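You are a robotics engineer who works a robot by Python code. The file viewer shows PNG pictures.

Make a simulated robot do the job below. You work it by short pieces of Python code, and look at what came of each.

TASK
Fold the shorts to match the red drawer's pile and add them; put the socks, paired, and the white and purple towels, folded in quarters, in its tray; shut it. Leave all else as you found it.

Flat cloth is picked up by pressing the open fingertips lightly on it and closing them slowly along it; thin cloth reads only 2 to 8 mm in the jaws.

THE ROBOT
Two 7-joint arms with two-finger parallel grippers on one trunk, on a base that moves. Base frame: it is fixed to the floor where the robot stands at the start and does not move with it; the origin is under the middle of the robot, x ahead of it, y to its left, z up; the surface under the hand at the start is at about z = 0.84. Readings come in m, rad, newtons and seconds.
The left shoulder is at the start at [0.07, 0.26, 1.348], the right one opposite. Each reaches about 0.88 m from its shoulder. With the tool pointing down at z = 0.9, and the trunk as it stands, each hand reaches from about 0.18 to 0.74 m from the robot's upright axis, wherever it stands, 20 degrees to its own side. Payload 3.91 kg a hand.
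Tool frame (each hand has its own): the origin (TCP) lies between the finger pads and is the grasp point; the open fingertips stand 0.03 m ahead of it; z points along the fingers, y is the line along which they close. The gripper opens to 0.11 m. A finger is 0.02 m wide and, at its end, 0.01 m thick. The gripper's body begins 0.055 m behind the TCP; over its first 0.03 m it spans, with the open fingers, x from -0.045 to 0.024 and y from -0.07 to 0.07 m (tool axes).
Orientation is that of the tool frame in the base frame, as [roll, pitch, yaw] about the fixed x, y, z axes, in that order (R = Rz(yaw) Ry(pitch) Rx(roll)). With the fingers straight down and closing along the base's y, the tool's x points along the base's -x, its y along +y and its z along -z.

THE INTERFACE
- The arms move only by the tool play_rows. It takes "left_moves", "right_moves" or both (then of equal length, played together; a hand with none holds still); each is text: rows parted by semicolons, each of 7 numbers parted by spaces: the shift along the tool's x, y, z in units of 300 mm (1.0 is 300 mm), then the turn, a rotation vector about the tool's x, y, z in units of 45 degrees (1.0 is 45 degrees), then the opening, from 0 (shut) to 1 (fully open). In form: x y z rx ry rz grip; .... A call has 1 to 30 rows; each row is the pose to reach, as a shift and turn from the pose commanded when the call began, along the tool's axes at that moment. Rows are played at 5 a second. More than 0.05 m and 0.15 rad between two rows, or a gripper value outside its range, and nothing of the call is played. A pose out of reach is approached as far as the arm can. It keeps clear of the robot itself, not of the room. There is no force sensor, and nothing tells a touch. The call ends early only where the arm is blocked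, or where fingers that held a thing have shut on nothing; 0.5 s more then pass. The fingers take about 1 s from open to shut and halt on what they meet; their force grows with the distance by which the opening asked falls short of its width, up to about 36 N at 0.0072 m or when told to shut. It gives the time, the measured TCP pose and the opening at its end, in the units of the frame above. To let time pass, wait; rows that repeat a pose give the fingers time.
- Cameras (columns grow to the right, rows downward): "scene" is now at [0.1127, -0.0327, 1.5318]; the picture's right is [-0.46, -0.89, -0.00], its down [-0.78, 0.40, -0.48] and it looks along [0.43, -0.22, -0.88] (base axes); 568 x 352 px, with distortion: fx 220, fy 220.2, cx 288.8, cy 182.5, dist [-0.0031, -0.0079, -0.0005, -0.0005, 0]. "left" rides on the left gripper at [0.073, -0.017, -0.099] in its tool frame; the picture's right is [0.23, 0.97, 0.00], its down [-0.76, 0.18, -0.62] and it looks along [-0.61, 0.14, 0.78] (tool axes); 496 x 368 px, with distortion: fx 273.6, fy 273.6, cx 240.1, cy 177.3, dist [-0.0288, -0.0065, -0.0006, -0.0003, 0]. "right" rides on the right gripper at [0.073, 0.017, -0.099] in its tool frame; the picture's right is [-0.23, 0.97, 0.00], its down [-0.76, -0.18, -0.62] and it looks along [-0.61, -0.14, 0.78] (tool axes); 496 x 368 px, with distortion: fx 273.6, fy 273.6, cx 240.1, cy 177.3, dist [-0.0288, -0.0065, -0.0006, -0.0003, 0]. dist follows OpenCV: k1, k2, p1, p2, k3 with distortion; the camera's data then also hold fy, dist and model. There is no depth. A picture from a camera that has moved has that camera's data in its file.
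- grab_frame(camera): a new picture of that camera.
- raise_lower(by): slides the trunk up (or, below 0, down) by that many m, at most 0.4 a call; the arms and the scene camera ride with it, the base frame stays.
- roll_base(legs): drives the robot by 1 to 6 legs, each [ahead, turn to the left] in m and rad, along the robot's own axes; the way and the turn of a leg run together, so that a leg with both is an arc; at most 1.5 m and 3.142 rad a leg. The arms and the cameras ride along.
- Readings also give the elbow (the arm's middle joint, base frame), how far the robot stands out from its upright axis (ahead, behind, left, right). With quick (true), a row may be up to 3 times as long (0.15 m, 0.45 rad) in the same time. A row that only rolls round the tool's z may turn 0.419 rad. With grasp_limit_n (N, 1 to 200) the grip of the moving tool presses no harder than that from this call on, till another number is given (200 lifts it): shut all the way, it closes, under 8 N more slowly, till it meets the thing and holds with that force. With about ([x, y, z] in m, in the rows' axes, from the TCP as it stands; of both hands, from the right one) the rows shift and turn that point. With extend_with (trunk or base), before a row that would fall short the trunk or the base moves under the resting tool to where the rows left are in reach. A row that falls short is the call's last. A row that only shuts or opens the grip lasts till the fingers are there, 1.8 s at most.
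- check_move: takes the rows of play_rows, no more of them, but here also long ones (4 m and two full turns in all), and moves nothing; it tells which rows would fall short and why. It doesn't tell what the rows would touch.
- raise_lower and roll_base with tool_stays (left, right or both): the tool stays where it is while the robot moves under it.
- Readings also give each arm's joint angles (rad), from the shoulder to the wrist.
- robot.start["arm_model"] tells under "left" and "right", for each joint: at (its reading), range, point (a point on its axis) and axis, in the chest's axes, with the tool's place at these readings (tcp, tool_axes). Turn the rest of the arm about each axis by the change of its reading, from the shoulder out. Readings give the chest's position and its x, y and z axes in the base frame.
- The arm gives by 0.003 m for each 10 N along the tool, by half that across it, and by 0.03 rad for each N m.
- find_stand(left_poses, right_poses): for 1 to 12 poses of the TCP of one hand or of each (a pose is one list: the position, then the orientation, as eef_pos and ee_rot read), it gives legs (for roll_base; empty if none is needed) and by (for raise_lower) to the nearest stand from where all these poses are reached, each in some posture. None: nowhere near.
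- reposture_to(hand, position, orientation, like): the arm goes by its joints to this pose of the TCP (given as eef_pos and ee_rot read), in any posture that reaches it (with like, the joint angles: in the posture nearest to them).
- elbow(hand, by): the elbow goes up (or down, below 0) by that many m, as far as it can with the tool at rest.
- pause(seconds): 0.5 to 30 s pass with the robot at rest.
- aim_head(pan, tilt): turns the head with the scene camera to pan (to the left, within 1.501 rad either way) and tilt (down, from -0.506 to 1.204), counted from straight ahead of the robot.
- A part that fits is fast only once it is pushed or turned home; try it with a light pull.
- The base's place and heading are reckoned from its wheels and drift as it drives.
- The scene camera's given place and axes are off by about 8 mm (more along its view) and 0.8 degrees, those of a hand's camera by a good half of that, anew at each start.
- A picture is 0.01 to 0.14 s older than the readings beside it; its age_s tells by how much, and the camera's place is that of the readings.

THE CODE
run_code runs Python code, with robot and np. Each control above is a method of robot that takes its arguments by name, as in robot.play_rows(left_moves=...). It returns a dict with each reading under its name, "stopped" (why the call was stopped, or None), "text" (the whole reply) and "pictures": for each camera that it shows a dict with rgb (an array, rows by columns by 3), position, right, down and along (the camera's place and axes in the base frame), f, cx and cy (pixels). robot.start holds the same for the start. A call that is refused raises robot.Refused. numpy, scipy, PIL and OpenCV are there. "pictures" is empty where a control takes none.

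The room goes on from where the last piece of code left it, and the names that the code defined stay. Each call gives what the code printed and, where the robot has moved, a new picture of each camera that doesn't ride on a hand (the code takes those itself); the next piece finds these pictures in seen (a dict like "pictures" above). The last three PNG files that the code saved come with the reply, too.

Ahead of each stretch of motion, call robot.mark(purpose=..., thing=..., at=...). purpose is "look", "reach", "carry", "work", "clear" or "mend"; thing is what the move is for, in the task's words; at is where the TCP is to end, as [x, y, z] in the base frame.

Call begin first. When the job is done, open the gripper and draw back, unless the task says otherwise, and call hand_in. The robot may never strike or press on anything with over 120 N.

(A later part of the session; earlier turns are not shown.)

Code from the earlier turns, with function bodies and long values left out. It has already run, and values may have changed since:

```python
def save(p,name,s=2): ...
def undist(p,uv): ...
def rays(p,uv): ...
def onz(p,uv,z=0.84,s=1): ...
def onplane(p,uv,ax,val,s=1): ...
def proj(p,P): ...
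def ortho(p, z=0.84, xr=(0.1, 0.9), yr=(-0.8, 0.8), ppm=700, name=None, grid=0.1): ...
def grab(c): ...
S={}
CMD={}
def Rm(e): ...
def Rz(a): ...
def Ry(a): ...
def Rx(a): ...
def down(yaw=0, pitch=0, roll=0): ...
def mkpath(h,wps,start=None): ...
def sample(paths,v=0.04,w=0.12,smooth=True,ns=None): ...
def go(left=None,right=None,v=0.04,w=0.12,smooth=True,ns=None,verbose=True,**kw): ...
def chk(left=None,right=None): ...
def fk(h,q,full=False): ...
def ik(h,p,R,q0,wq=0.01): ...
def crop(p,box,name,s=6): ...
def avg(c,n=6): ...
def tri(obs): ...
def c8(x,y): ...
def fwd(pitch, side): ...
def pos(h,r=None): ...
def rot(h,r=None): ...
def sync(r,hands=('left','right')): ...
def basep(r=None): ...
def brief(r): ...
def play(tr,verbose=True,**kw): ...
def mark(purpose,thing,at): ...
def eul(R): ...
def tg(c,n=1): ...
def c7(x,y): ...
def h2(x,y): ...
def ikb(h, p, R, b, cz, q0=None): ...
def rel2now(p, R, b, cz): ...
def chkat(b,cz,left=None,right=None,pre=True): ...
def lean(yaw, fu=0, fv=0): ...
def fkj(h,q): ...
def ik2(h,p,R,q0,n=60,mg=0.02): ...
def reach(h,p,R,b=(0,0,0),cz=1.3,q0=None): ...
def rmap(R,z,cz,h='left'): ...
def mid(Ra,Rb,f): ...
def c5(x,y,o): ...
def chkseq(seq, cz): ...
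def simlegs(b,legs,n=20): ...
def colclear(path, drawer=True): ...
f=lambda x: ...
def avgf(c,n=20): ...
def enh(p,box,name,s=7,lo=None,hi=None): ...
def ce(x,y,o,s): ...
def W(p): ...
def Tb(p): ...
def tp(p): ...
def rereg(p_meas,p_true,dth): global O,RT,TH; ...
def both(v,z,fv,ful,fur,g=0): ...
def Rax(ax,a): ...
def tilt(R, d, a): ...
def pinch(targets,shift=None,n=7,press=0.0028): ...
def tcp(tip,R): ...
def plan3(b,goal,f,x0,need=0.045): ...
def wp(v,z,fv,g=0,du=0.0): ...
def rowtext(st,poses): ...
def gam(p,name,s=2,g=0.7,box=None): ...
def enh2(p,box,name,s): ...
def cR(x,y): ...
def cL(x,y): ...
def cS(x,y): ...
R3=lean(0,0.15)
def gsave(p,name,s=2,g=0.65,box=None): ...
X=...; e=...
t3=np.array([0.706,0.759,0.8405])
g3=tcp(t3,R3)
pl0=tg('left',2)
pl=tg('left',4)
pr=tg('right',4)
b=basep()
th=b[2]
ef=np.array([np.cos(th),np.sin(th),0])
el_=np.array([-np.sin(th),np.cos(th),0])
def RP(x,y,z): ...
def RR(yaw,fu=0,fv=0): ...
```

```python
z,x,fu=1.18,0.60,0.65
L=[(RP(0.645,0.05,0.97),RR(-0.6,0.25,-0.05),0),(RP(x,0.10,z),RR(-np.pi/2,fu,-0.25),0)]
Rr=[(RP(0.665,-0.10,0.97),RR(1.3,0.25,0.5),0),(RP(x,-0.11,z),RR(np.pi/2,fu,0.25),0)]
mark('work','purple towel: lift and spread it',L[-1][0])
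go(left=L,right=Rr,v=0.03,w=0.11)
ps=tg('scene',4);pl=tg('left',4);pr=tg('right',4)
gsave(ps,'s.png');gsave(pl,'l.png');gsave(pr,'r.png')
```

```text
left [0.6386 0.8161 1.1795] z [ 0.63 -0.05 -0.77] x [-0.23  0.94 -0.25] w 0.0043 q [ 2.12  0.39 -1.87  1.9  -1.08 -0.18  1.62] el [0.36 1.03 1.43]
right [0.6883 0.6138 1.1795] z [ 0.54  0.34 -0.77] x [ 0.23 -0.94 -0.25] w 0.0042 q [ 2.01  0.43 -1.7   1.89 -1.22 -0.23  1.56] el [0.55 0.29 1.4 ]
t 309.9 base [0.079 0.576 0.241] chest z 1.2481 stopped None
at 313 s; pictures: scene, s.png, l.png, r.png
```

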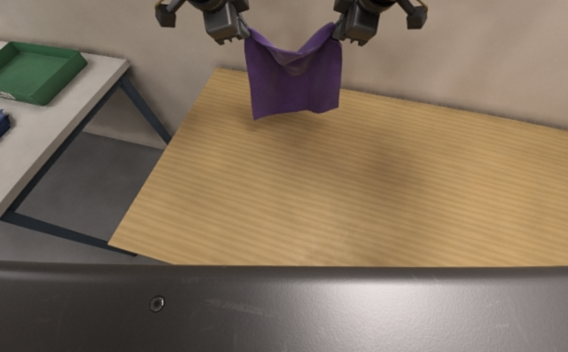

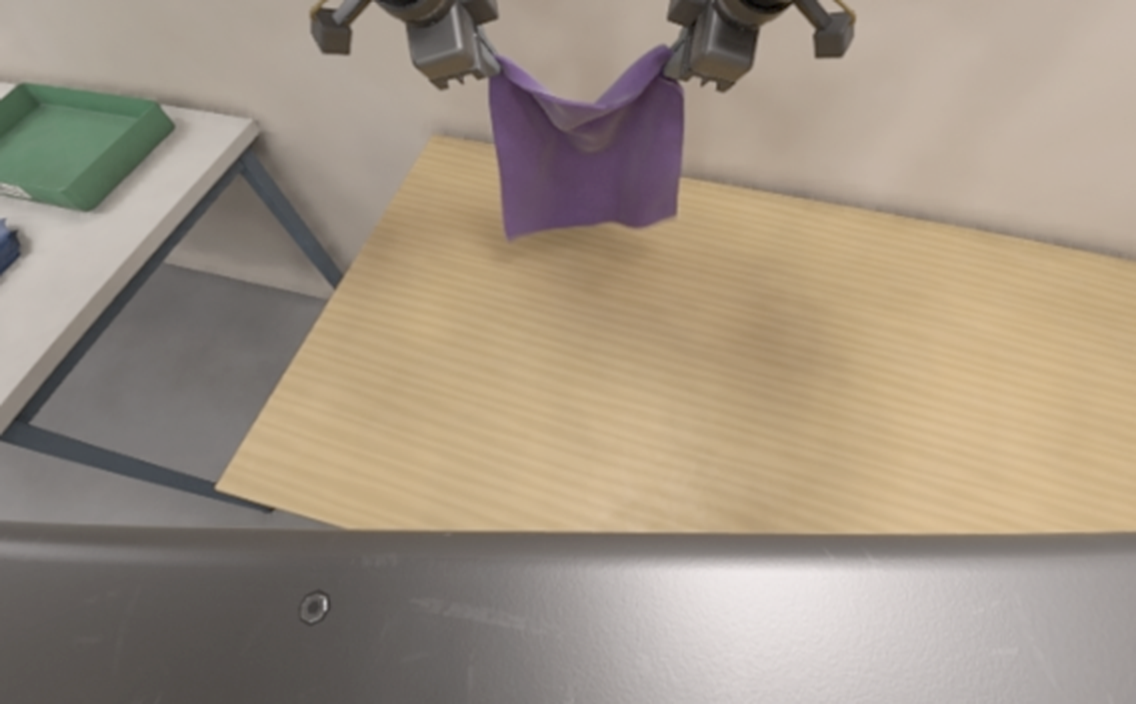

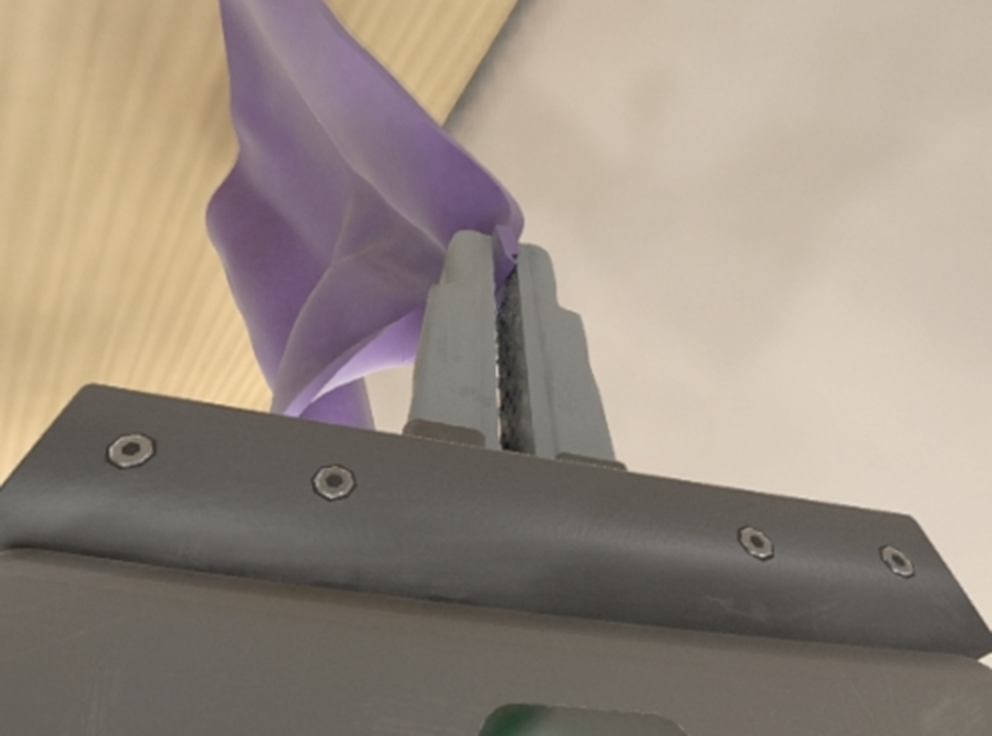

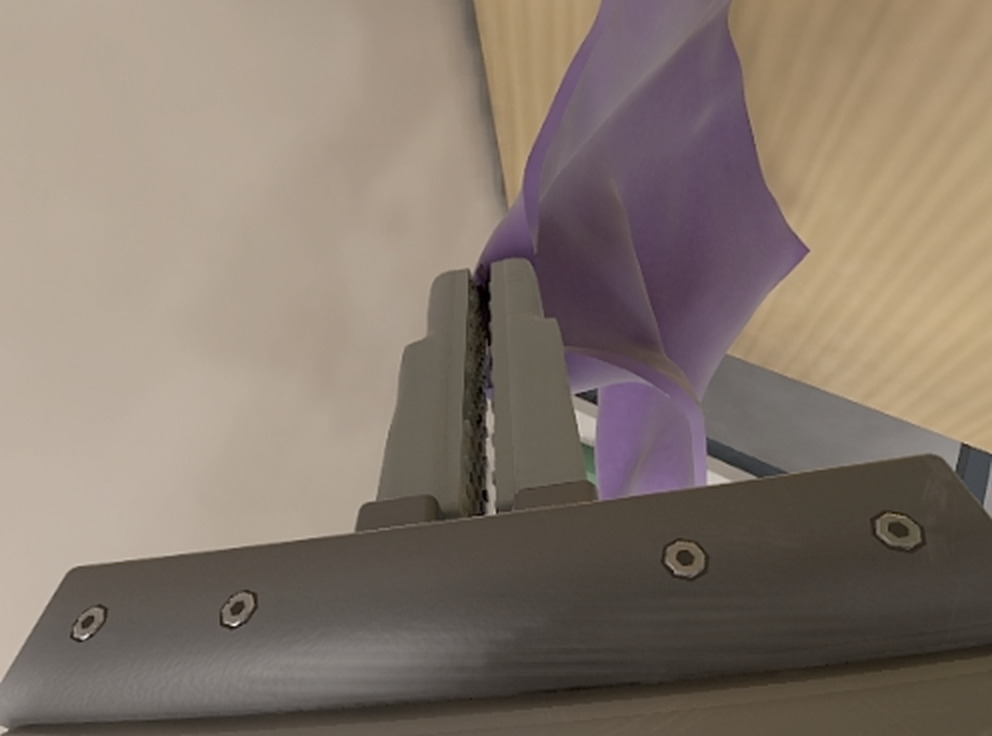

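```python
def torel(X): return (Rz(th).T@(np.array(X)-[b[0],b[1],0])).round(3)
X,e=tri([(ps,h2(508,240)),(pr,h2(809,251))]);print(torel(X),e)
zb=X[2]
for uv in [(508,240),(560,229),(610,223),(635,228),(677,215)]:
    print(uv,torel(onz(ps,uv,zb,2)[0]))
tipL=CMD['left'][0]+0.03*CMD['left'][1][:,2];tipR=CMD['right'][0]+0.03*CMD['right'][1][:,2]
print(torel(tipL),torel(tipR),proj(ps,[tipL,tipR])*2)
# top edge in the vertical plane x=0.617
def onx(p,uv,x,s=2):
    uv=(np.array(uv,float).reshape(-1,2)+0.5)/s-0.5
    d=rays(p,uv);o=np.array(p['position']);t=(x-(o-[b[0],b[1],0])@ef)/(d@ef)
    return o+d*t[:,None]
for x in (0.6,0.62):
    E=onx(ps,[(498,55),(525,72),(550,93),(575,102),(593,103),(615,85),(640,60),(665,44)],x)
    print([torel(q) for q in E],np.linalg.norm(np.diff(E,axis=0),axis=1).sum())
gsave(ps,'s.png',s=7,box=(225,10,365,130))
```

```text
[0.582 0.102 0.931] [array([-0.2, -0.3]), array([ 0.6, -0.6])]
(508, 240) [0.581 0.101 0.931]
(560, 229) [0.603 0.024 0.931]
(610, 223) [ 0.615 -0.052  0.931]
(635, 228) [ 0.604 -0.089  0.931]
(677, 215) [ 0.631 -0.155  0.931]
[0.618 0.094 1.157] [ 0.618 -0.104  1.157] [[486.78803351  63.71843896]
 [671.74908078  63.64472912]]
[array([0.6  , 0.078, 1.176]), array([0.6  , 0.053, 1.159]), array([0.6  , 0.028, 1.137]), array([0.6  , 0.   , 1.127]), array([ 0.6  , -0.02 ,  1.126]), array([ 0.6  , -0.043,  1.145]), array([ 0.6  , -0.067,  1.171]), array([ 0.6  , -0.09 ,  1.186])] 0.20545378942126433
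[array([0.62 , 0.081, 1.165]), array([0.62 , 0.055, 1.148]), array([0.62 , 0.029, 1.125]), array([0.62 , 0.   , 1.114]), array([ 0.62 , -0.02 ,  1.113]), array([ 0.62 , -0.044,  1.134]), array([ 0.62 , -0.069,  1.16 ]), array([ 0.62 , -0.093,  1.176])] 0.21397067955130908
at 313 s; pictures: s.png
```

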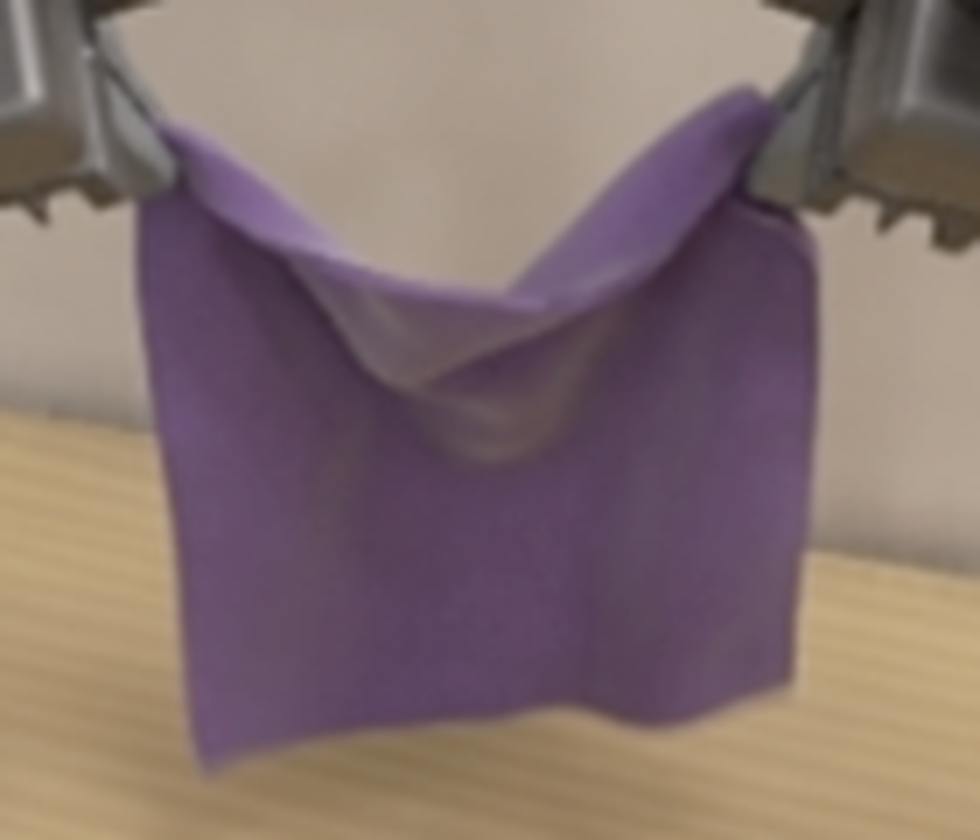

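```python
yc=-0.03;hw=0.114
def pair(x,z,fu,yl,yr,fv=0.2,hw=hw,yc=yc,g=0):
    RL=RR(yl,fu,-fv);RRr=RR(yr,fu,fv)
    return (tcp(RP(x,yc+hw,z),RL),RL,g),(tcp(RP(x,yc-hw,z),RRr),RRr,g)
W_=[pair(0.685,1.105,0.6,-1.5,1.35),pair(0.655,1.06,0.6,-1.5,1.3),pair(0.565,0.98,0.6,-1.45,1.15),pair(0.47,0.905,0.5,-1.4,1.0),pair(0.41,0.862,0.35,-1.35,0.9,0.15),pair(0.392,0.846,0.25,-1.35,0.85,0.1)]
L=[w[0] for w in W_];Rr=[w[1] for w in W_]
r=chk(L,Rr)
```

```text
every row is in reach
at 313 s; pictures: scene
```

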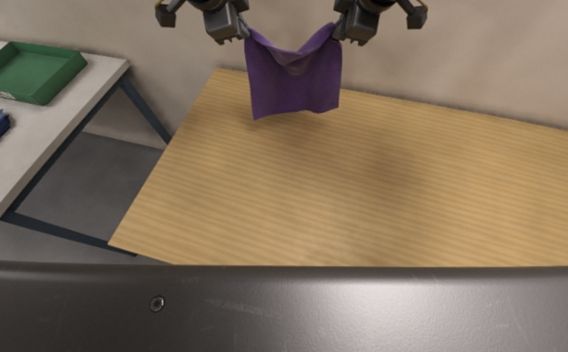

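```python
mark('work','purple towel: lay it flat',L[-1][0])
go(left=L,right=Rr,v=[0.025,0.025,0.028,0.028,0.022,0.01],w=0.11)
ps=tg('scene',4);pl=tg('left',4);pr=tg('right',4)
gsave(ps,'s.png');gsave(pl,'l.png');gsave(pr,'r.png')
```

```text
left [0.4319 0.7516 0.8742] z [ 0.26 -0.04 -0.96] x [-0.43  0.89 -0.16] w 0.0043 q [ 1.65  0.13 -2.11  2.26 -1.13 -0.53  2.3 ] el [0.45 0.95 1.24]
right [0.4885 0.5261 0.874 ] z [ 0.21  0.15 -0.96] x [-0.45 -0.86 -0.24] w 0.004 q [ 1.58  0.34 -2.03  2.33 -1.22 -0.57  2.67] el [0.59 0.33 1.22]
t 318.6 base [0.079 0.576 0.241] chest z 1.2272 stopped None
at 319 s; pictures: scene, s.png, l.png, r.png
```

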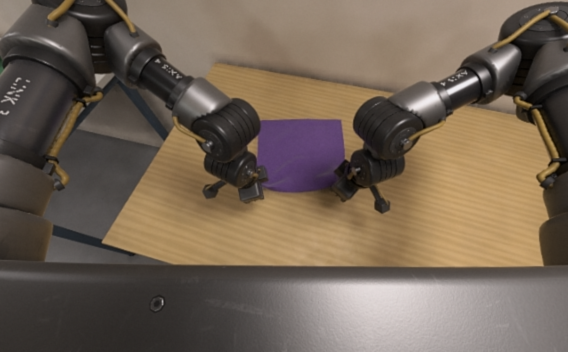

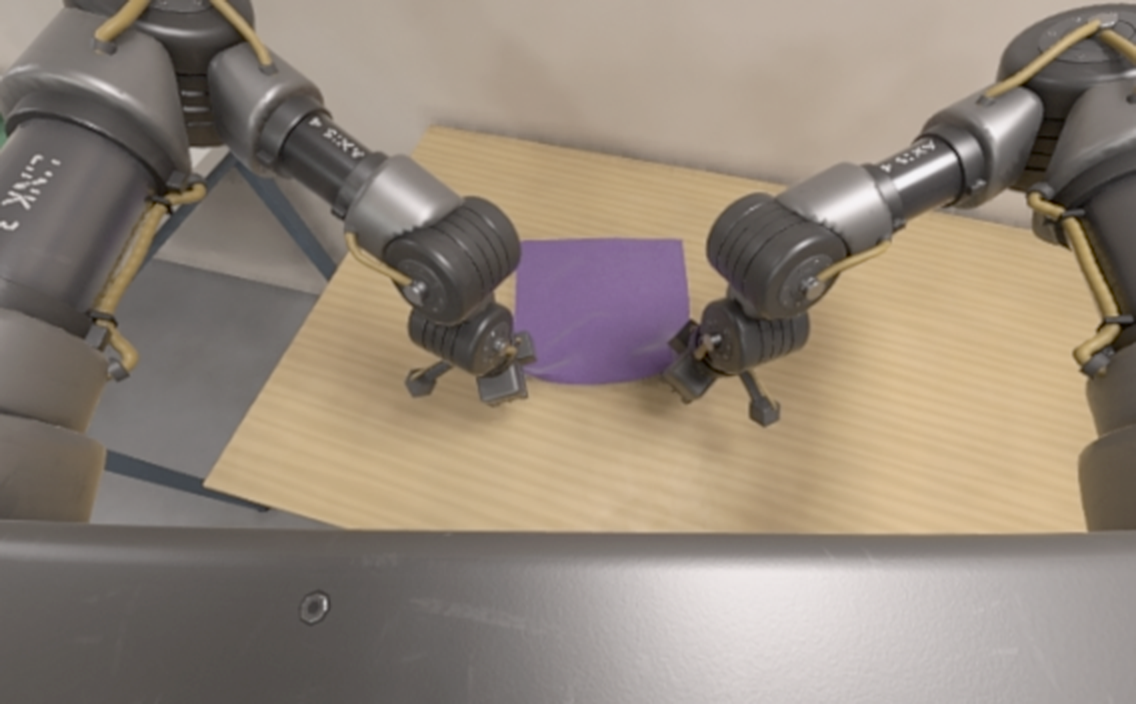

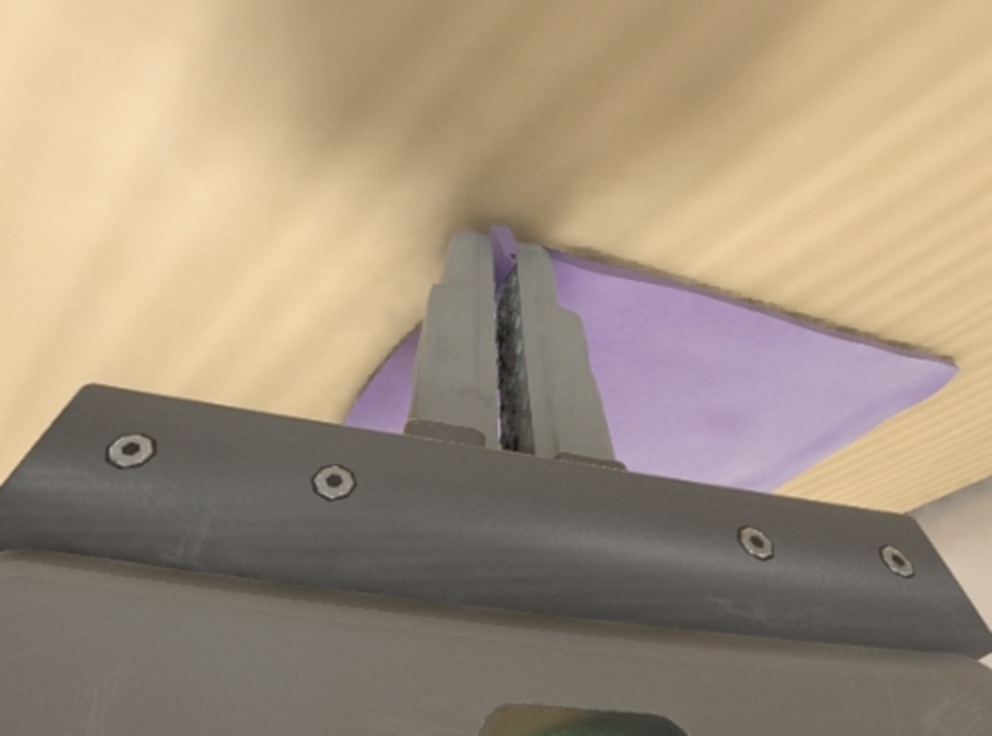

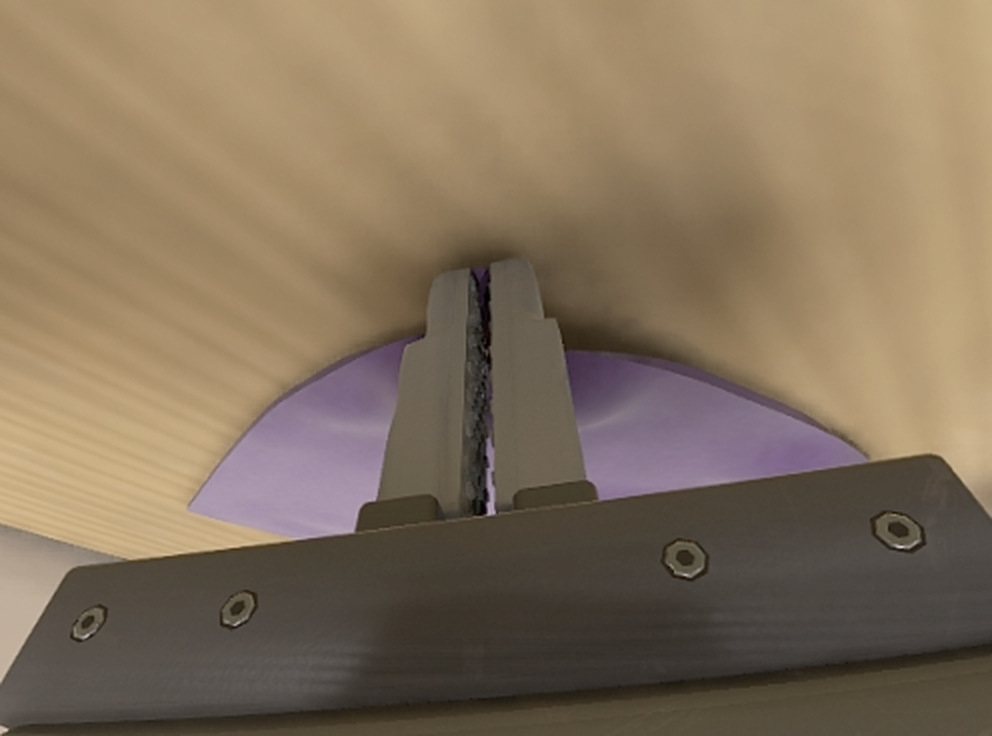

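```python
def relp(p):
    q=dict(p);Rb=Rz(th).T
    q['position']=Rb@(np.array(p['position'])-[b[0],b[1],0])
    for k in ('right','down','along'): q[k]=Rb@np.array(p[k])
    return q
ortho(relp(ps),0.845,(0.3,0.72),(-0.25,0.2),2000,'o.png',0.05)
print(torel(onz(pl,(957,368),0.847,2)[0]),torel(onz(pl,(600,265),0.847,2)[0]),torel(onz(pl,(750,312),0.847,2)[0]),torel(onz(pr,(188,510),0.847,2)[0]),torel(onz(pr,(275,405),0.847,2)[0]),torel(onz(pr,(700,372),0.847,2)[0]),torel(onz(pr,(860,455),0.847,2)[0]))
```

```text
[0.623 0.107 0.847] [0.421 0.099 0.847] [0.485 0.1   0.847] [ 0.648 -0.171  0.847] [ 0.495 -0.167  0.847] [ 0.384 -0.064  0.847] [0.381 0.031 0.847]
at 319 s; pictures: o.png
```

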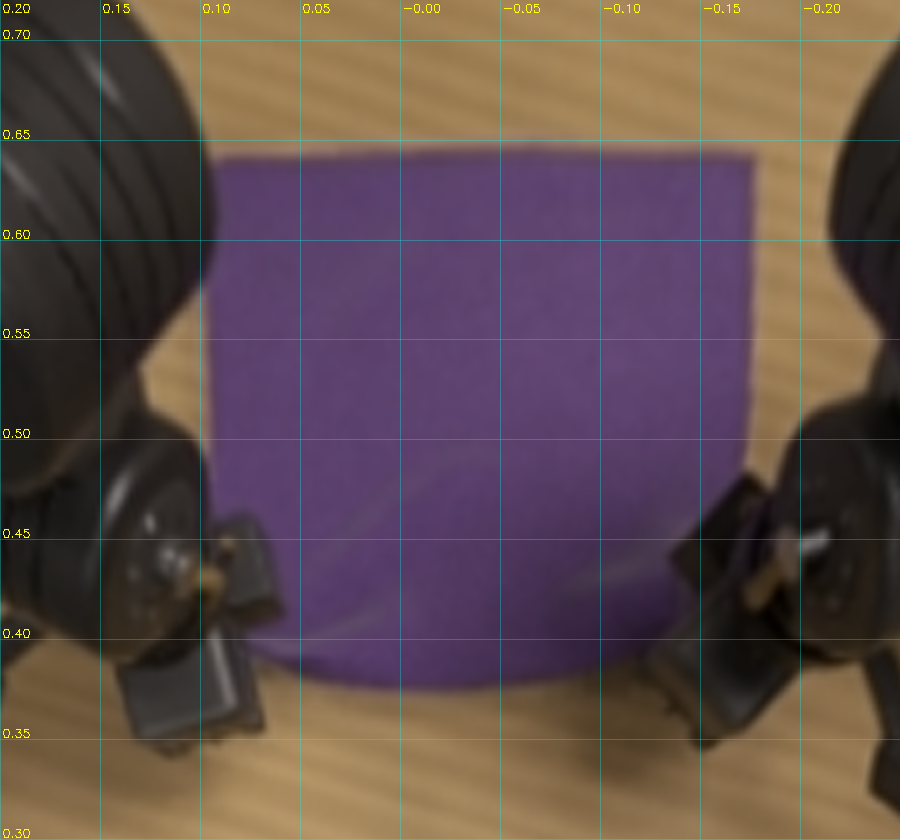

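```python
RL=RR(-np.pi/2,0,-0.05);RRr=RR(np.pi/2,0,0.05)
pL=CMD['left'][0].copy();pR=CMD['right'][0].copy()
hL=RP(0.50,0.072,0.925);hR=RP(0.50,-0.147,0.925)
L=[(pL+0.003*el_-0.002*ef,None,0.2),(pL+0.008*el_-0.004*ef+[0,0,0.004],None,0.4),(pL+0.012*el_+[0,0,0.045],None,0.5),(hL,RL,0.6)]
Rr=[(pR-0.003*el_-0.003*ef,None,0.2),(pR-0.008*el_-0.008*ef+[0,0,0.004],None,0.4),(pR-0.012*el_-0.004*ef+[0,0,0.045],RR(0.95,0.2,0.1),0.5),(hR,RRr,0.6)]
r=chk(L,Rr)
if 'every row' in r['text']:
    mark('reach','purple towel: ends of its middle line',hL)
    go(left=L,right=Rr,ns=[2,2,2,4],v=0.03,w=0.14)
    ps=tg('scene',4);pl=tg('left',4);pr=tg('right',4)
    ortho(relp(ps),0.845,(0.3,0.72),(-0.25,0.2),2000,'o.png',0.05);gsave(pl,'l.png');gsave(pr,'r.png')
```

```text
every row is in reach
left [0.5478 0.7644 0.925 ] z [ 0.01 -0.05 -1.  ] x [-0.24  0.97 -0.05] w 0.0665 q [ 1.76  0.17 -2.02  1.73 -1.08  0.12  1.56] el [0.44 0.97 1.29]
right [0.6006 0.5533 0.924 ] z [-0.01  0.05 -1.  ] x [ 0.24 -0.97 -0.06] w 0.067 q [ 1.71  0.37 -1.95  1.81 -1.17  0.06  1.43] el [0.58 0.32 1.27]
t 322.5 base [0.079 0.576 0.241] chest z 1.229 stopped None
at 322 s; pictures: scene, o.png, l.png, r.png
```

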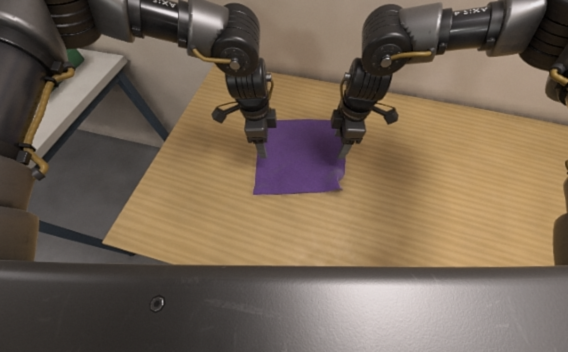

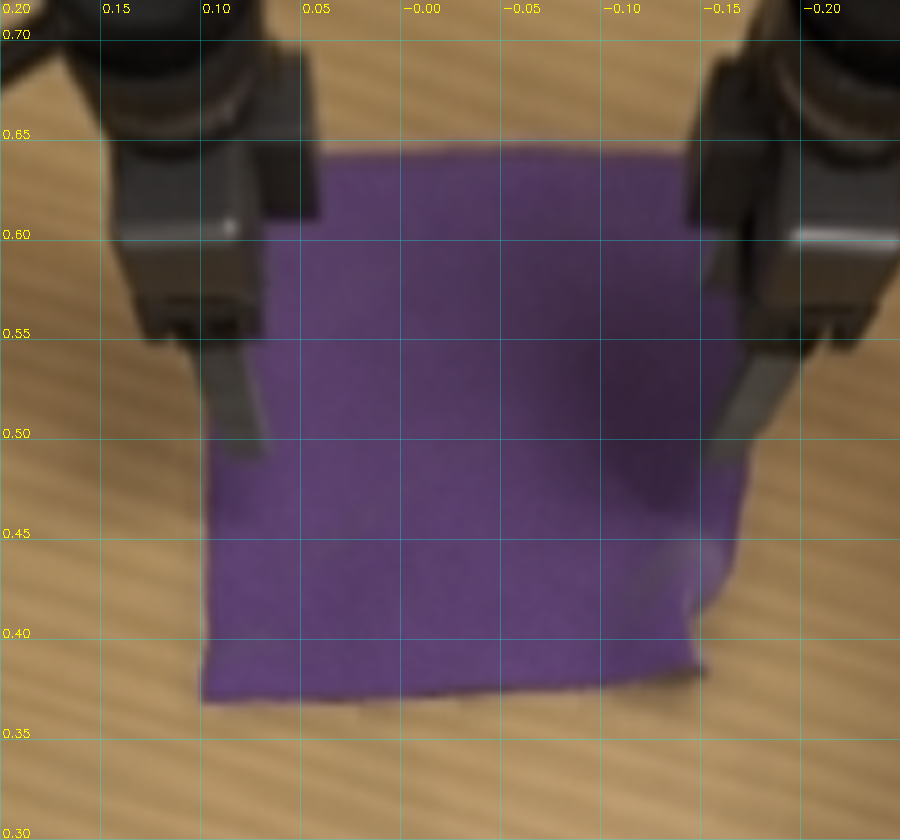

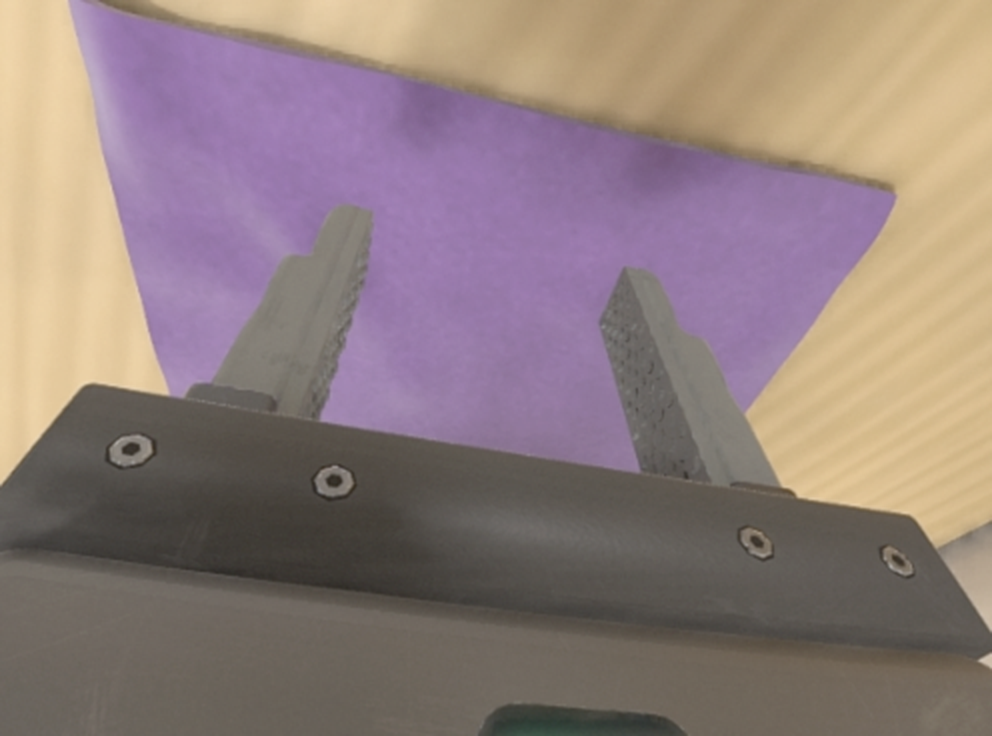

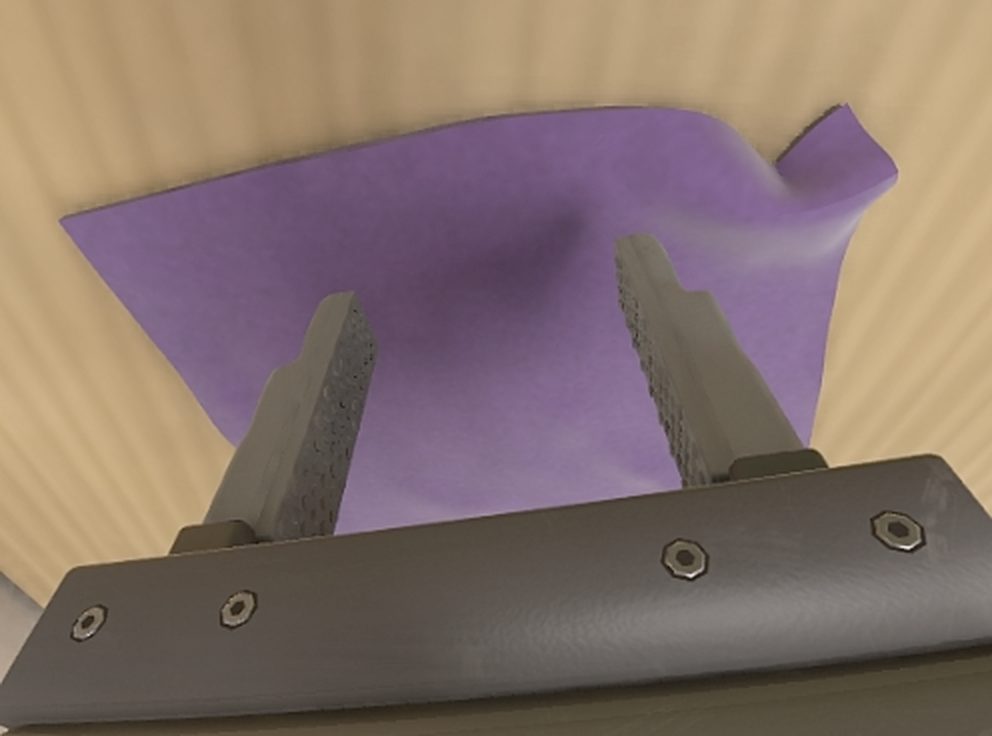

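```python
for uv in [(72,0),(896,195),(480,95),(110,170),(165,380),(820,300),(755,405)]: print('L',uv,torel(onz(pl,uv,0.846,2)[0]))
for uv in [(60,219),(480,118),(640,108),(848,104),(130,315),(228,437),(822,380),(812,440),(835,280)]: print('R',uv,torel(onz(pr,uv,0.846,2)[0]))
```

```text
L (72, 0) [0.376 0.101 0.846]
L (896, 195) [0.636 0.105 0.846]
L (480, 95) [0.492 0.101 0.846]
L (110, 170) [0.377 0.05  0.846]
L (165, 380) [ 0.382 -0.049  0.846]
L (820, 300) [0.638 0.06  0.846]
L (755, 405) [0.646 0.001 0.846]
R (60, 219) [ 0.645 -0.171  0.846]
R (480, 118) [ 0.495 -0.169  0.846]
R (640, 108) [ 0.447 -0.161  0.846]
R (848, 104) [ 0.384 -0.148  0.846]
R (130, 315) [ 0.647 -0.128  0.846]
R (228, 437) [ 0.648 -0.051  0.846]
R (822, 380) [ 0.371 -0.024  0.846]
R (812, 440) [0.368 0.02  0.846]
R (835, 280) [ 0.376 -0.08   0.846]
at 322 s; pictures: none, as the robot has not moved
```

```python
gL=RP(0.506,0.078,0.869);gR=RP(0.511,-0.146,0.869)
RL=RR(-np.pi/2,0,0);RRr=RR(np.pi/2,0,0)
mark('reach','purple towel: ends of its middle line',gL)
go(left=[(gL+[0,0,0.014],RL,0.6),(gL,RL,0.6)],right=[(gR+[0,0,0.014],RRr,0.6),(gR,RRr,0.6)],v=[0.022,0.008],verbose=False)
brief(S['r'])
pinch(['left','right'],n=6)
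pl=tg('left',2);pr=tg('right',2)
gsave(pl,'l.png');gsave(pr,'r.png')
```

```text
left [0.5516 0.7717 0.8729] z [ 0. -0. -1.] x [-0.24  0.97 -0.  ] w 0.0665 q [ 1.69  0.12 -2.1   1.64 -1.05  0.09  1.52] el [0.45 0.95 1.25]
right [0.6099 0.558  0.8731] z [ 0.01 -0.   -1.  ] x [ 0.24 -0.97  0.  ] w 0.0569 q [ 1.65  0.29 -2.02  1.69 -1.14  0.02  1.38] el [0.59 0.35 1.24]
t 323.9 base [0.079 0.576 0.241] chest z 1.2215 stopped None
left [0.5505 0.7708 0.873 ] z [ 0.  0. -1.] x [-0.24  0.97  0.  ] w 0.0075 q [ 1.69  0.12 -2.1   1.64 -1.05  0.08  1.52] el [0.45 0.95 1.25]
right [0.6096 0.558  0.8732] z [ 0. -0. -1.] x [ 0.24 -0.97  0.  ] w 0.0069 q [ 1.65  0.29 -2.02  1.68 -1.14  0.03  1.38] el [0.59 0.35 1.24]
t 328.0 base [0.079 0.576 0.241] chest z 1.2214 stopped None
at 328 s; pictures: scene, l.png, r.png
```

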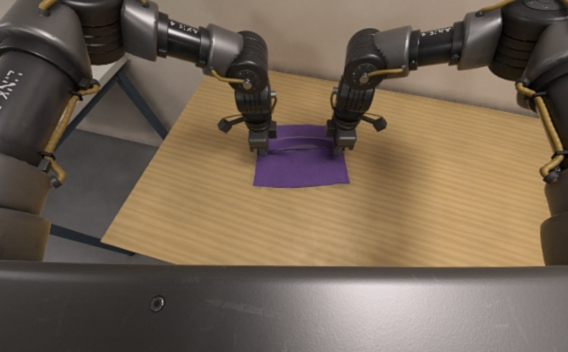

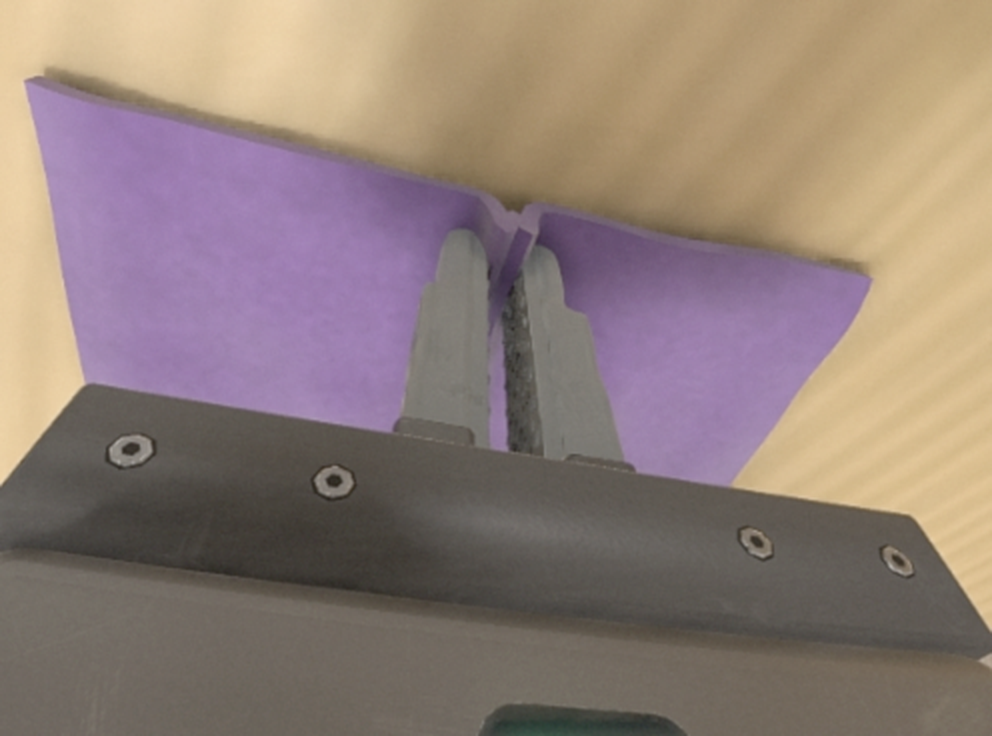

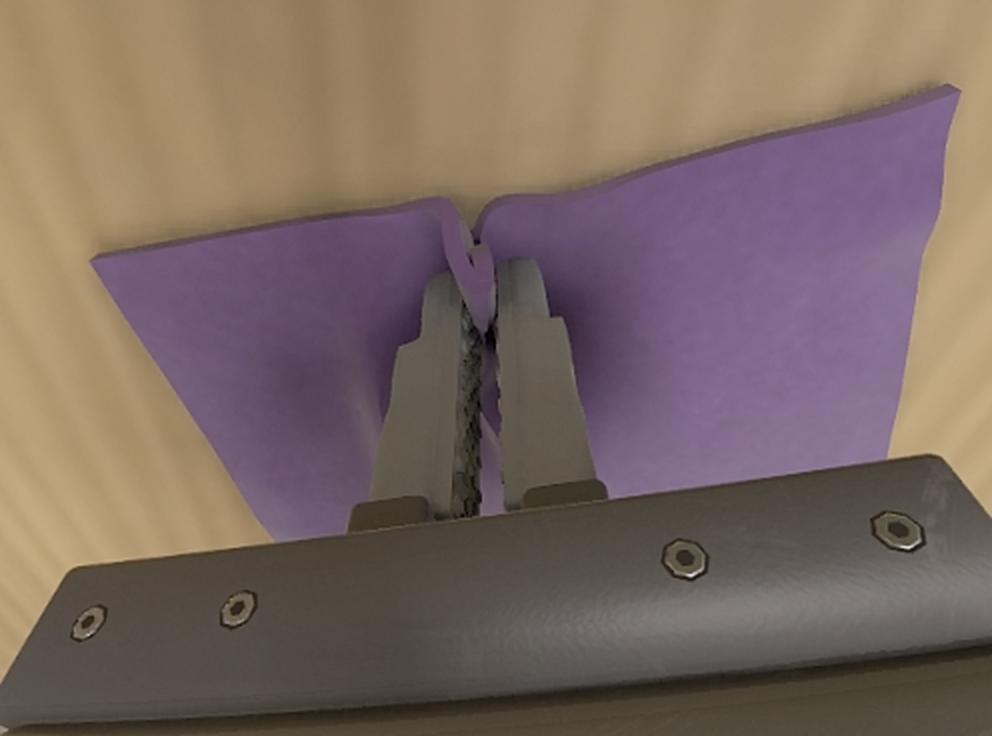

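```python
for uv in [(26,80),(872,279)]: print('L',uv,torel(onz(pl,uv,0.846,2)[0]))
for uv in [(91,262),(961,91)]: print('R',uv,torel(onz(pr,uv,0.846,2)[0]))
print(torel(pos('left',S['r'])),torel(pos('right',S['r'])))
def pair2(x,z,fu,hw=0.1125,yc=-0.034,g=0,dx=0.0025):
    RL=RR(-np.pi/2,fu,0);RRr=RR(np.pi/2,fu,0)
    return (tcp(RP(x-dx,yc+hw,z),RL),RL,g),(tcp(RP(x+dx,yc-hw,z),RRr),RRr,g)
W_=[pair2(0.512,0.92,0.0),pair2(0.545,0.985,0.3),pair2(0.59,0.985,0.6),pair2(0.57,0.945,0.7),pair2(0.52,0.895,0.72),pair2(0.475,0.862,0.72),pair2(0.462,0.857,0.72)]
L=[w[0] for w in W_];Rr=[w[1] for w in W_]
r=chk(L,Rr)
```

```text
L (26, 80) [0.399 0.104 0.846]
L (872, 279) [0.608 0.103 0.846]
R (91, 262) [ 0.609 -0.172  0.846]
R (961, 91) [ 0.397 -0.167  0.846]
[0.505 0.076 0.873] [ 0.511 -0.144  0.873]
every row is in reach
at 328 s; pictures: scene
```

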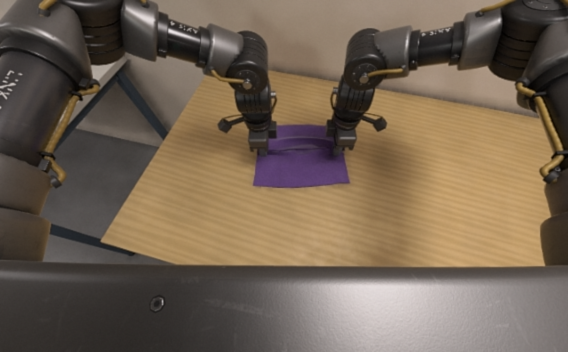

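```python
mark('work','purple towel: first fold',L[-1][0])
go(left=L[:3],right=Rr[:3],v=0.025,w=0.11)
ps=tg('scene',4);pl=tg('left',2);pr=tg('right',2)
gsave(ps,'s.png',s=6,box=(220,70,390,200));gsave(pl,'l.png');gsave(pr,'r.png')
```

```text
left [0.6149 0.7871 1.0095] z [ 0.55  0.13 -0.83] x [-0.24  0.97 -0.  ] w 0.007 q [ 1.96  0.13 -2.06  1.91 -1.14 -0.36  1.76] el [0.43 0.95 1.35]
right [0.6736 0.5723 1.0085] z [ 0.55  0.13 -0.83] x [ 0.24 -0.97 -0.  ] w 0.0065 q [ 1.93  0.32 -2.04  1.98 -1.15 -0.42  1.62] el [0.57 0.33 1.34]
t 330.7 base [0.079 0.576 0.241] chest z 1.2202 stopped None
at 333 s; pictures: scene, s.png, l.png, r.png
```

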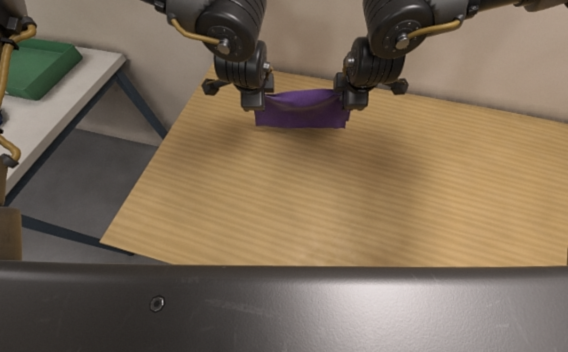

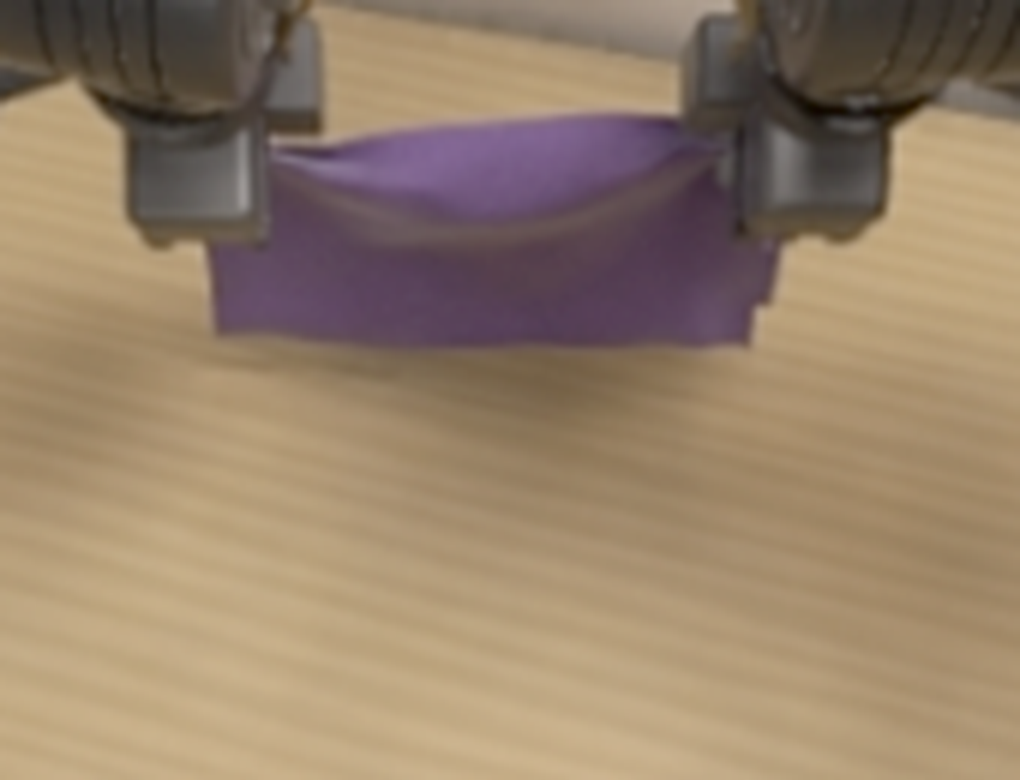

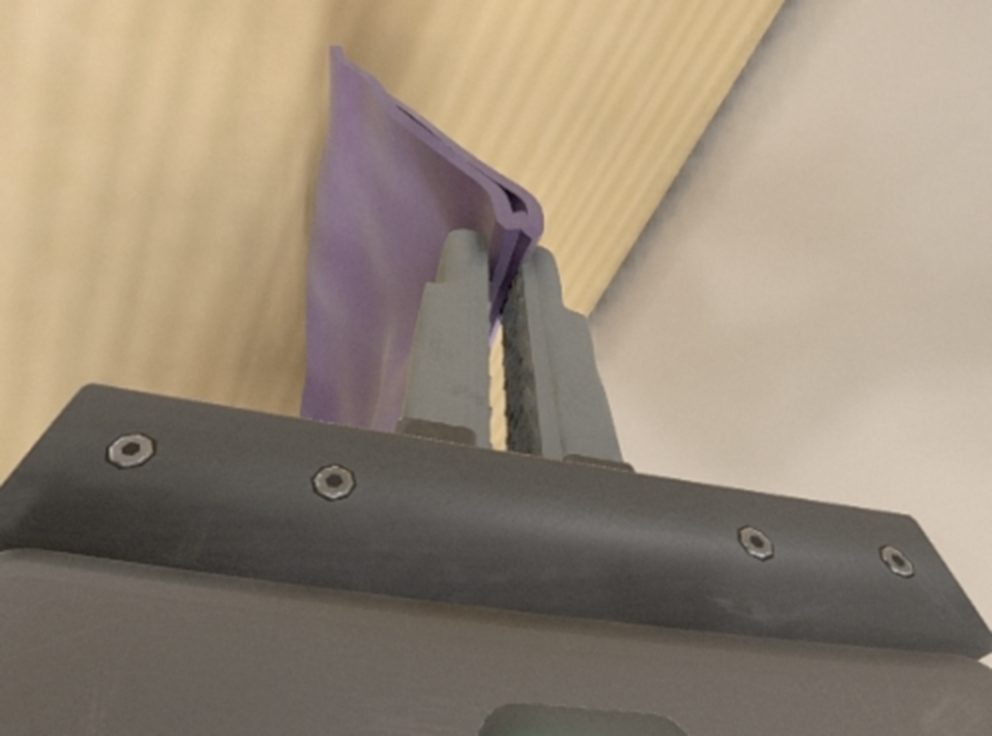

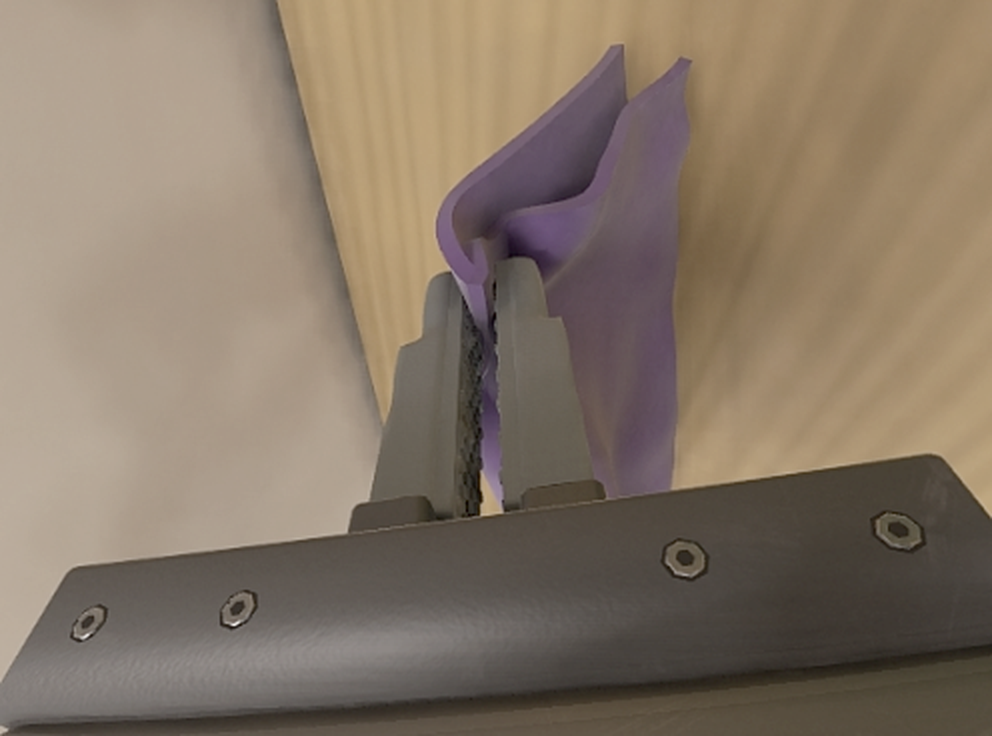

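```python
def pair2(x,z,fu,fv=0.3,hw=0.1115,yc=-0.034,g=0,dx=0.0025):
    RL=Rz(th)@Ry(-fu)@Rx(-fv)@down(-np.pi/2);RRr=Rz(th)@Ry(-fu)@Rx(fv)@down(np.pi/2)
    return (tcp(RP(x-dx,yc+hw,z),RL),RL,g),(tcp(RP(x+dx,yc-hw,z),RRr),RRr,g)
W_=[pair2(0.585,0.965,0.62),pair2(0.565,0.94,0.7),pair2(0.52,0.895,0.7),pair2(0.475,0.864,0.7),pair2(0.462,0.859,0.7)]
L=[w[0] for w in W_];Rr=[w[1] for w in W_]
r=chk(L,Rr)
if 'every row' in r['text']:
    go(left=L[:1],right=Rr[:1],v=0.025,w=0.08)
    ps=tg('scene',4);pl=tg('left',2);pr=tg('right',2)
    gsave(ps,'s.png',s=6,box=(220,70,390,200));gsave(pl,'l.png');gsave(pr,'r.png')
```

```text
every row is in reach
left [0.6088 0.7943 0.9874] z [ 0.61 -0.15 -0.78] x [-0.06  0.97 -0.24] w 0.007 q [ 1.83  0.4  -2.03  2.02 -0.81 -0.53  1.4 ] el [0.4  1.05 1.3 ]
right [0.6716 0.563  0.9873] z [ 0.47  0.42 -0.78] x [ 0.4  -0.89 -0.24] w 0.0065 q [ 1.79  0.6  -1.98  2.04 -0.79 -0.49  1.2 ] el [0.57 0.23 1.28]
t 334.6 base [0.079 0.576 0.241] chest z 1.2202 stopped None
at 335 s; pictures: scene, s.png, l.png, r.png
```

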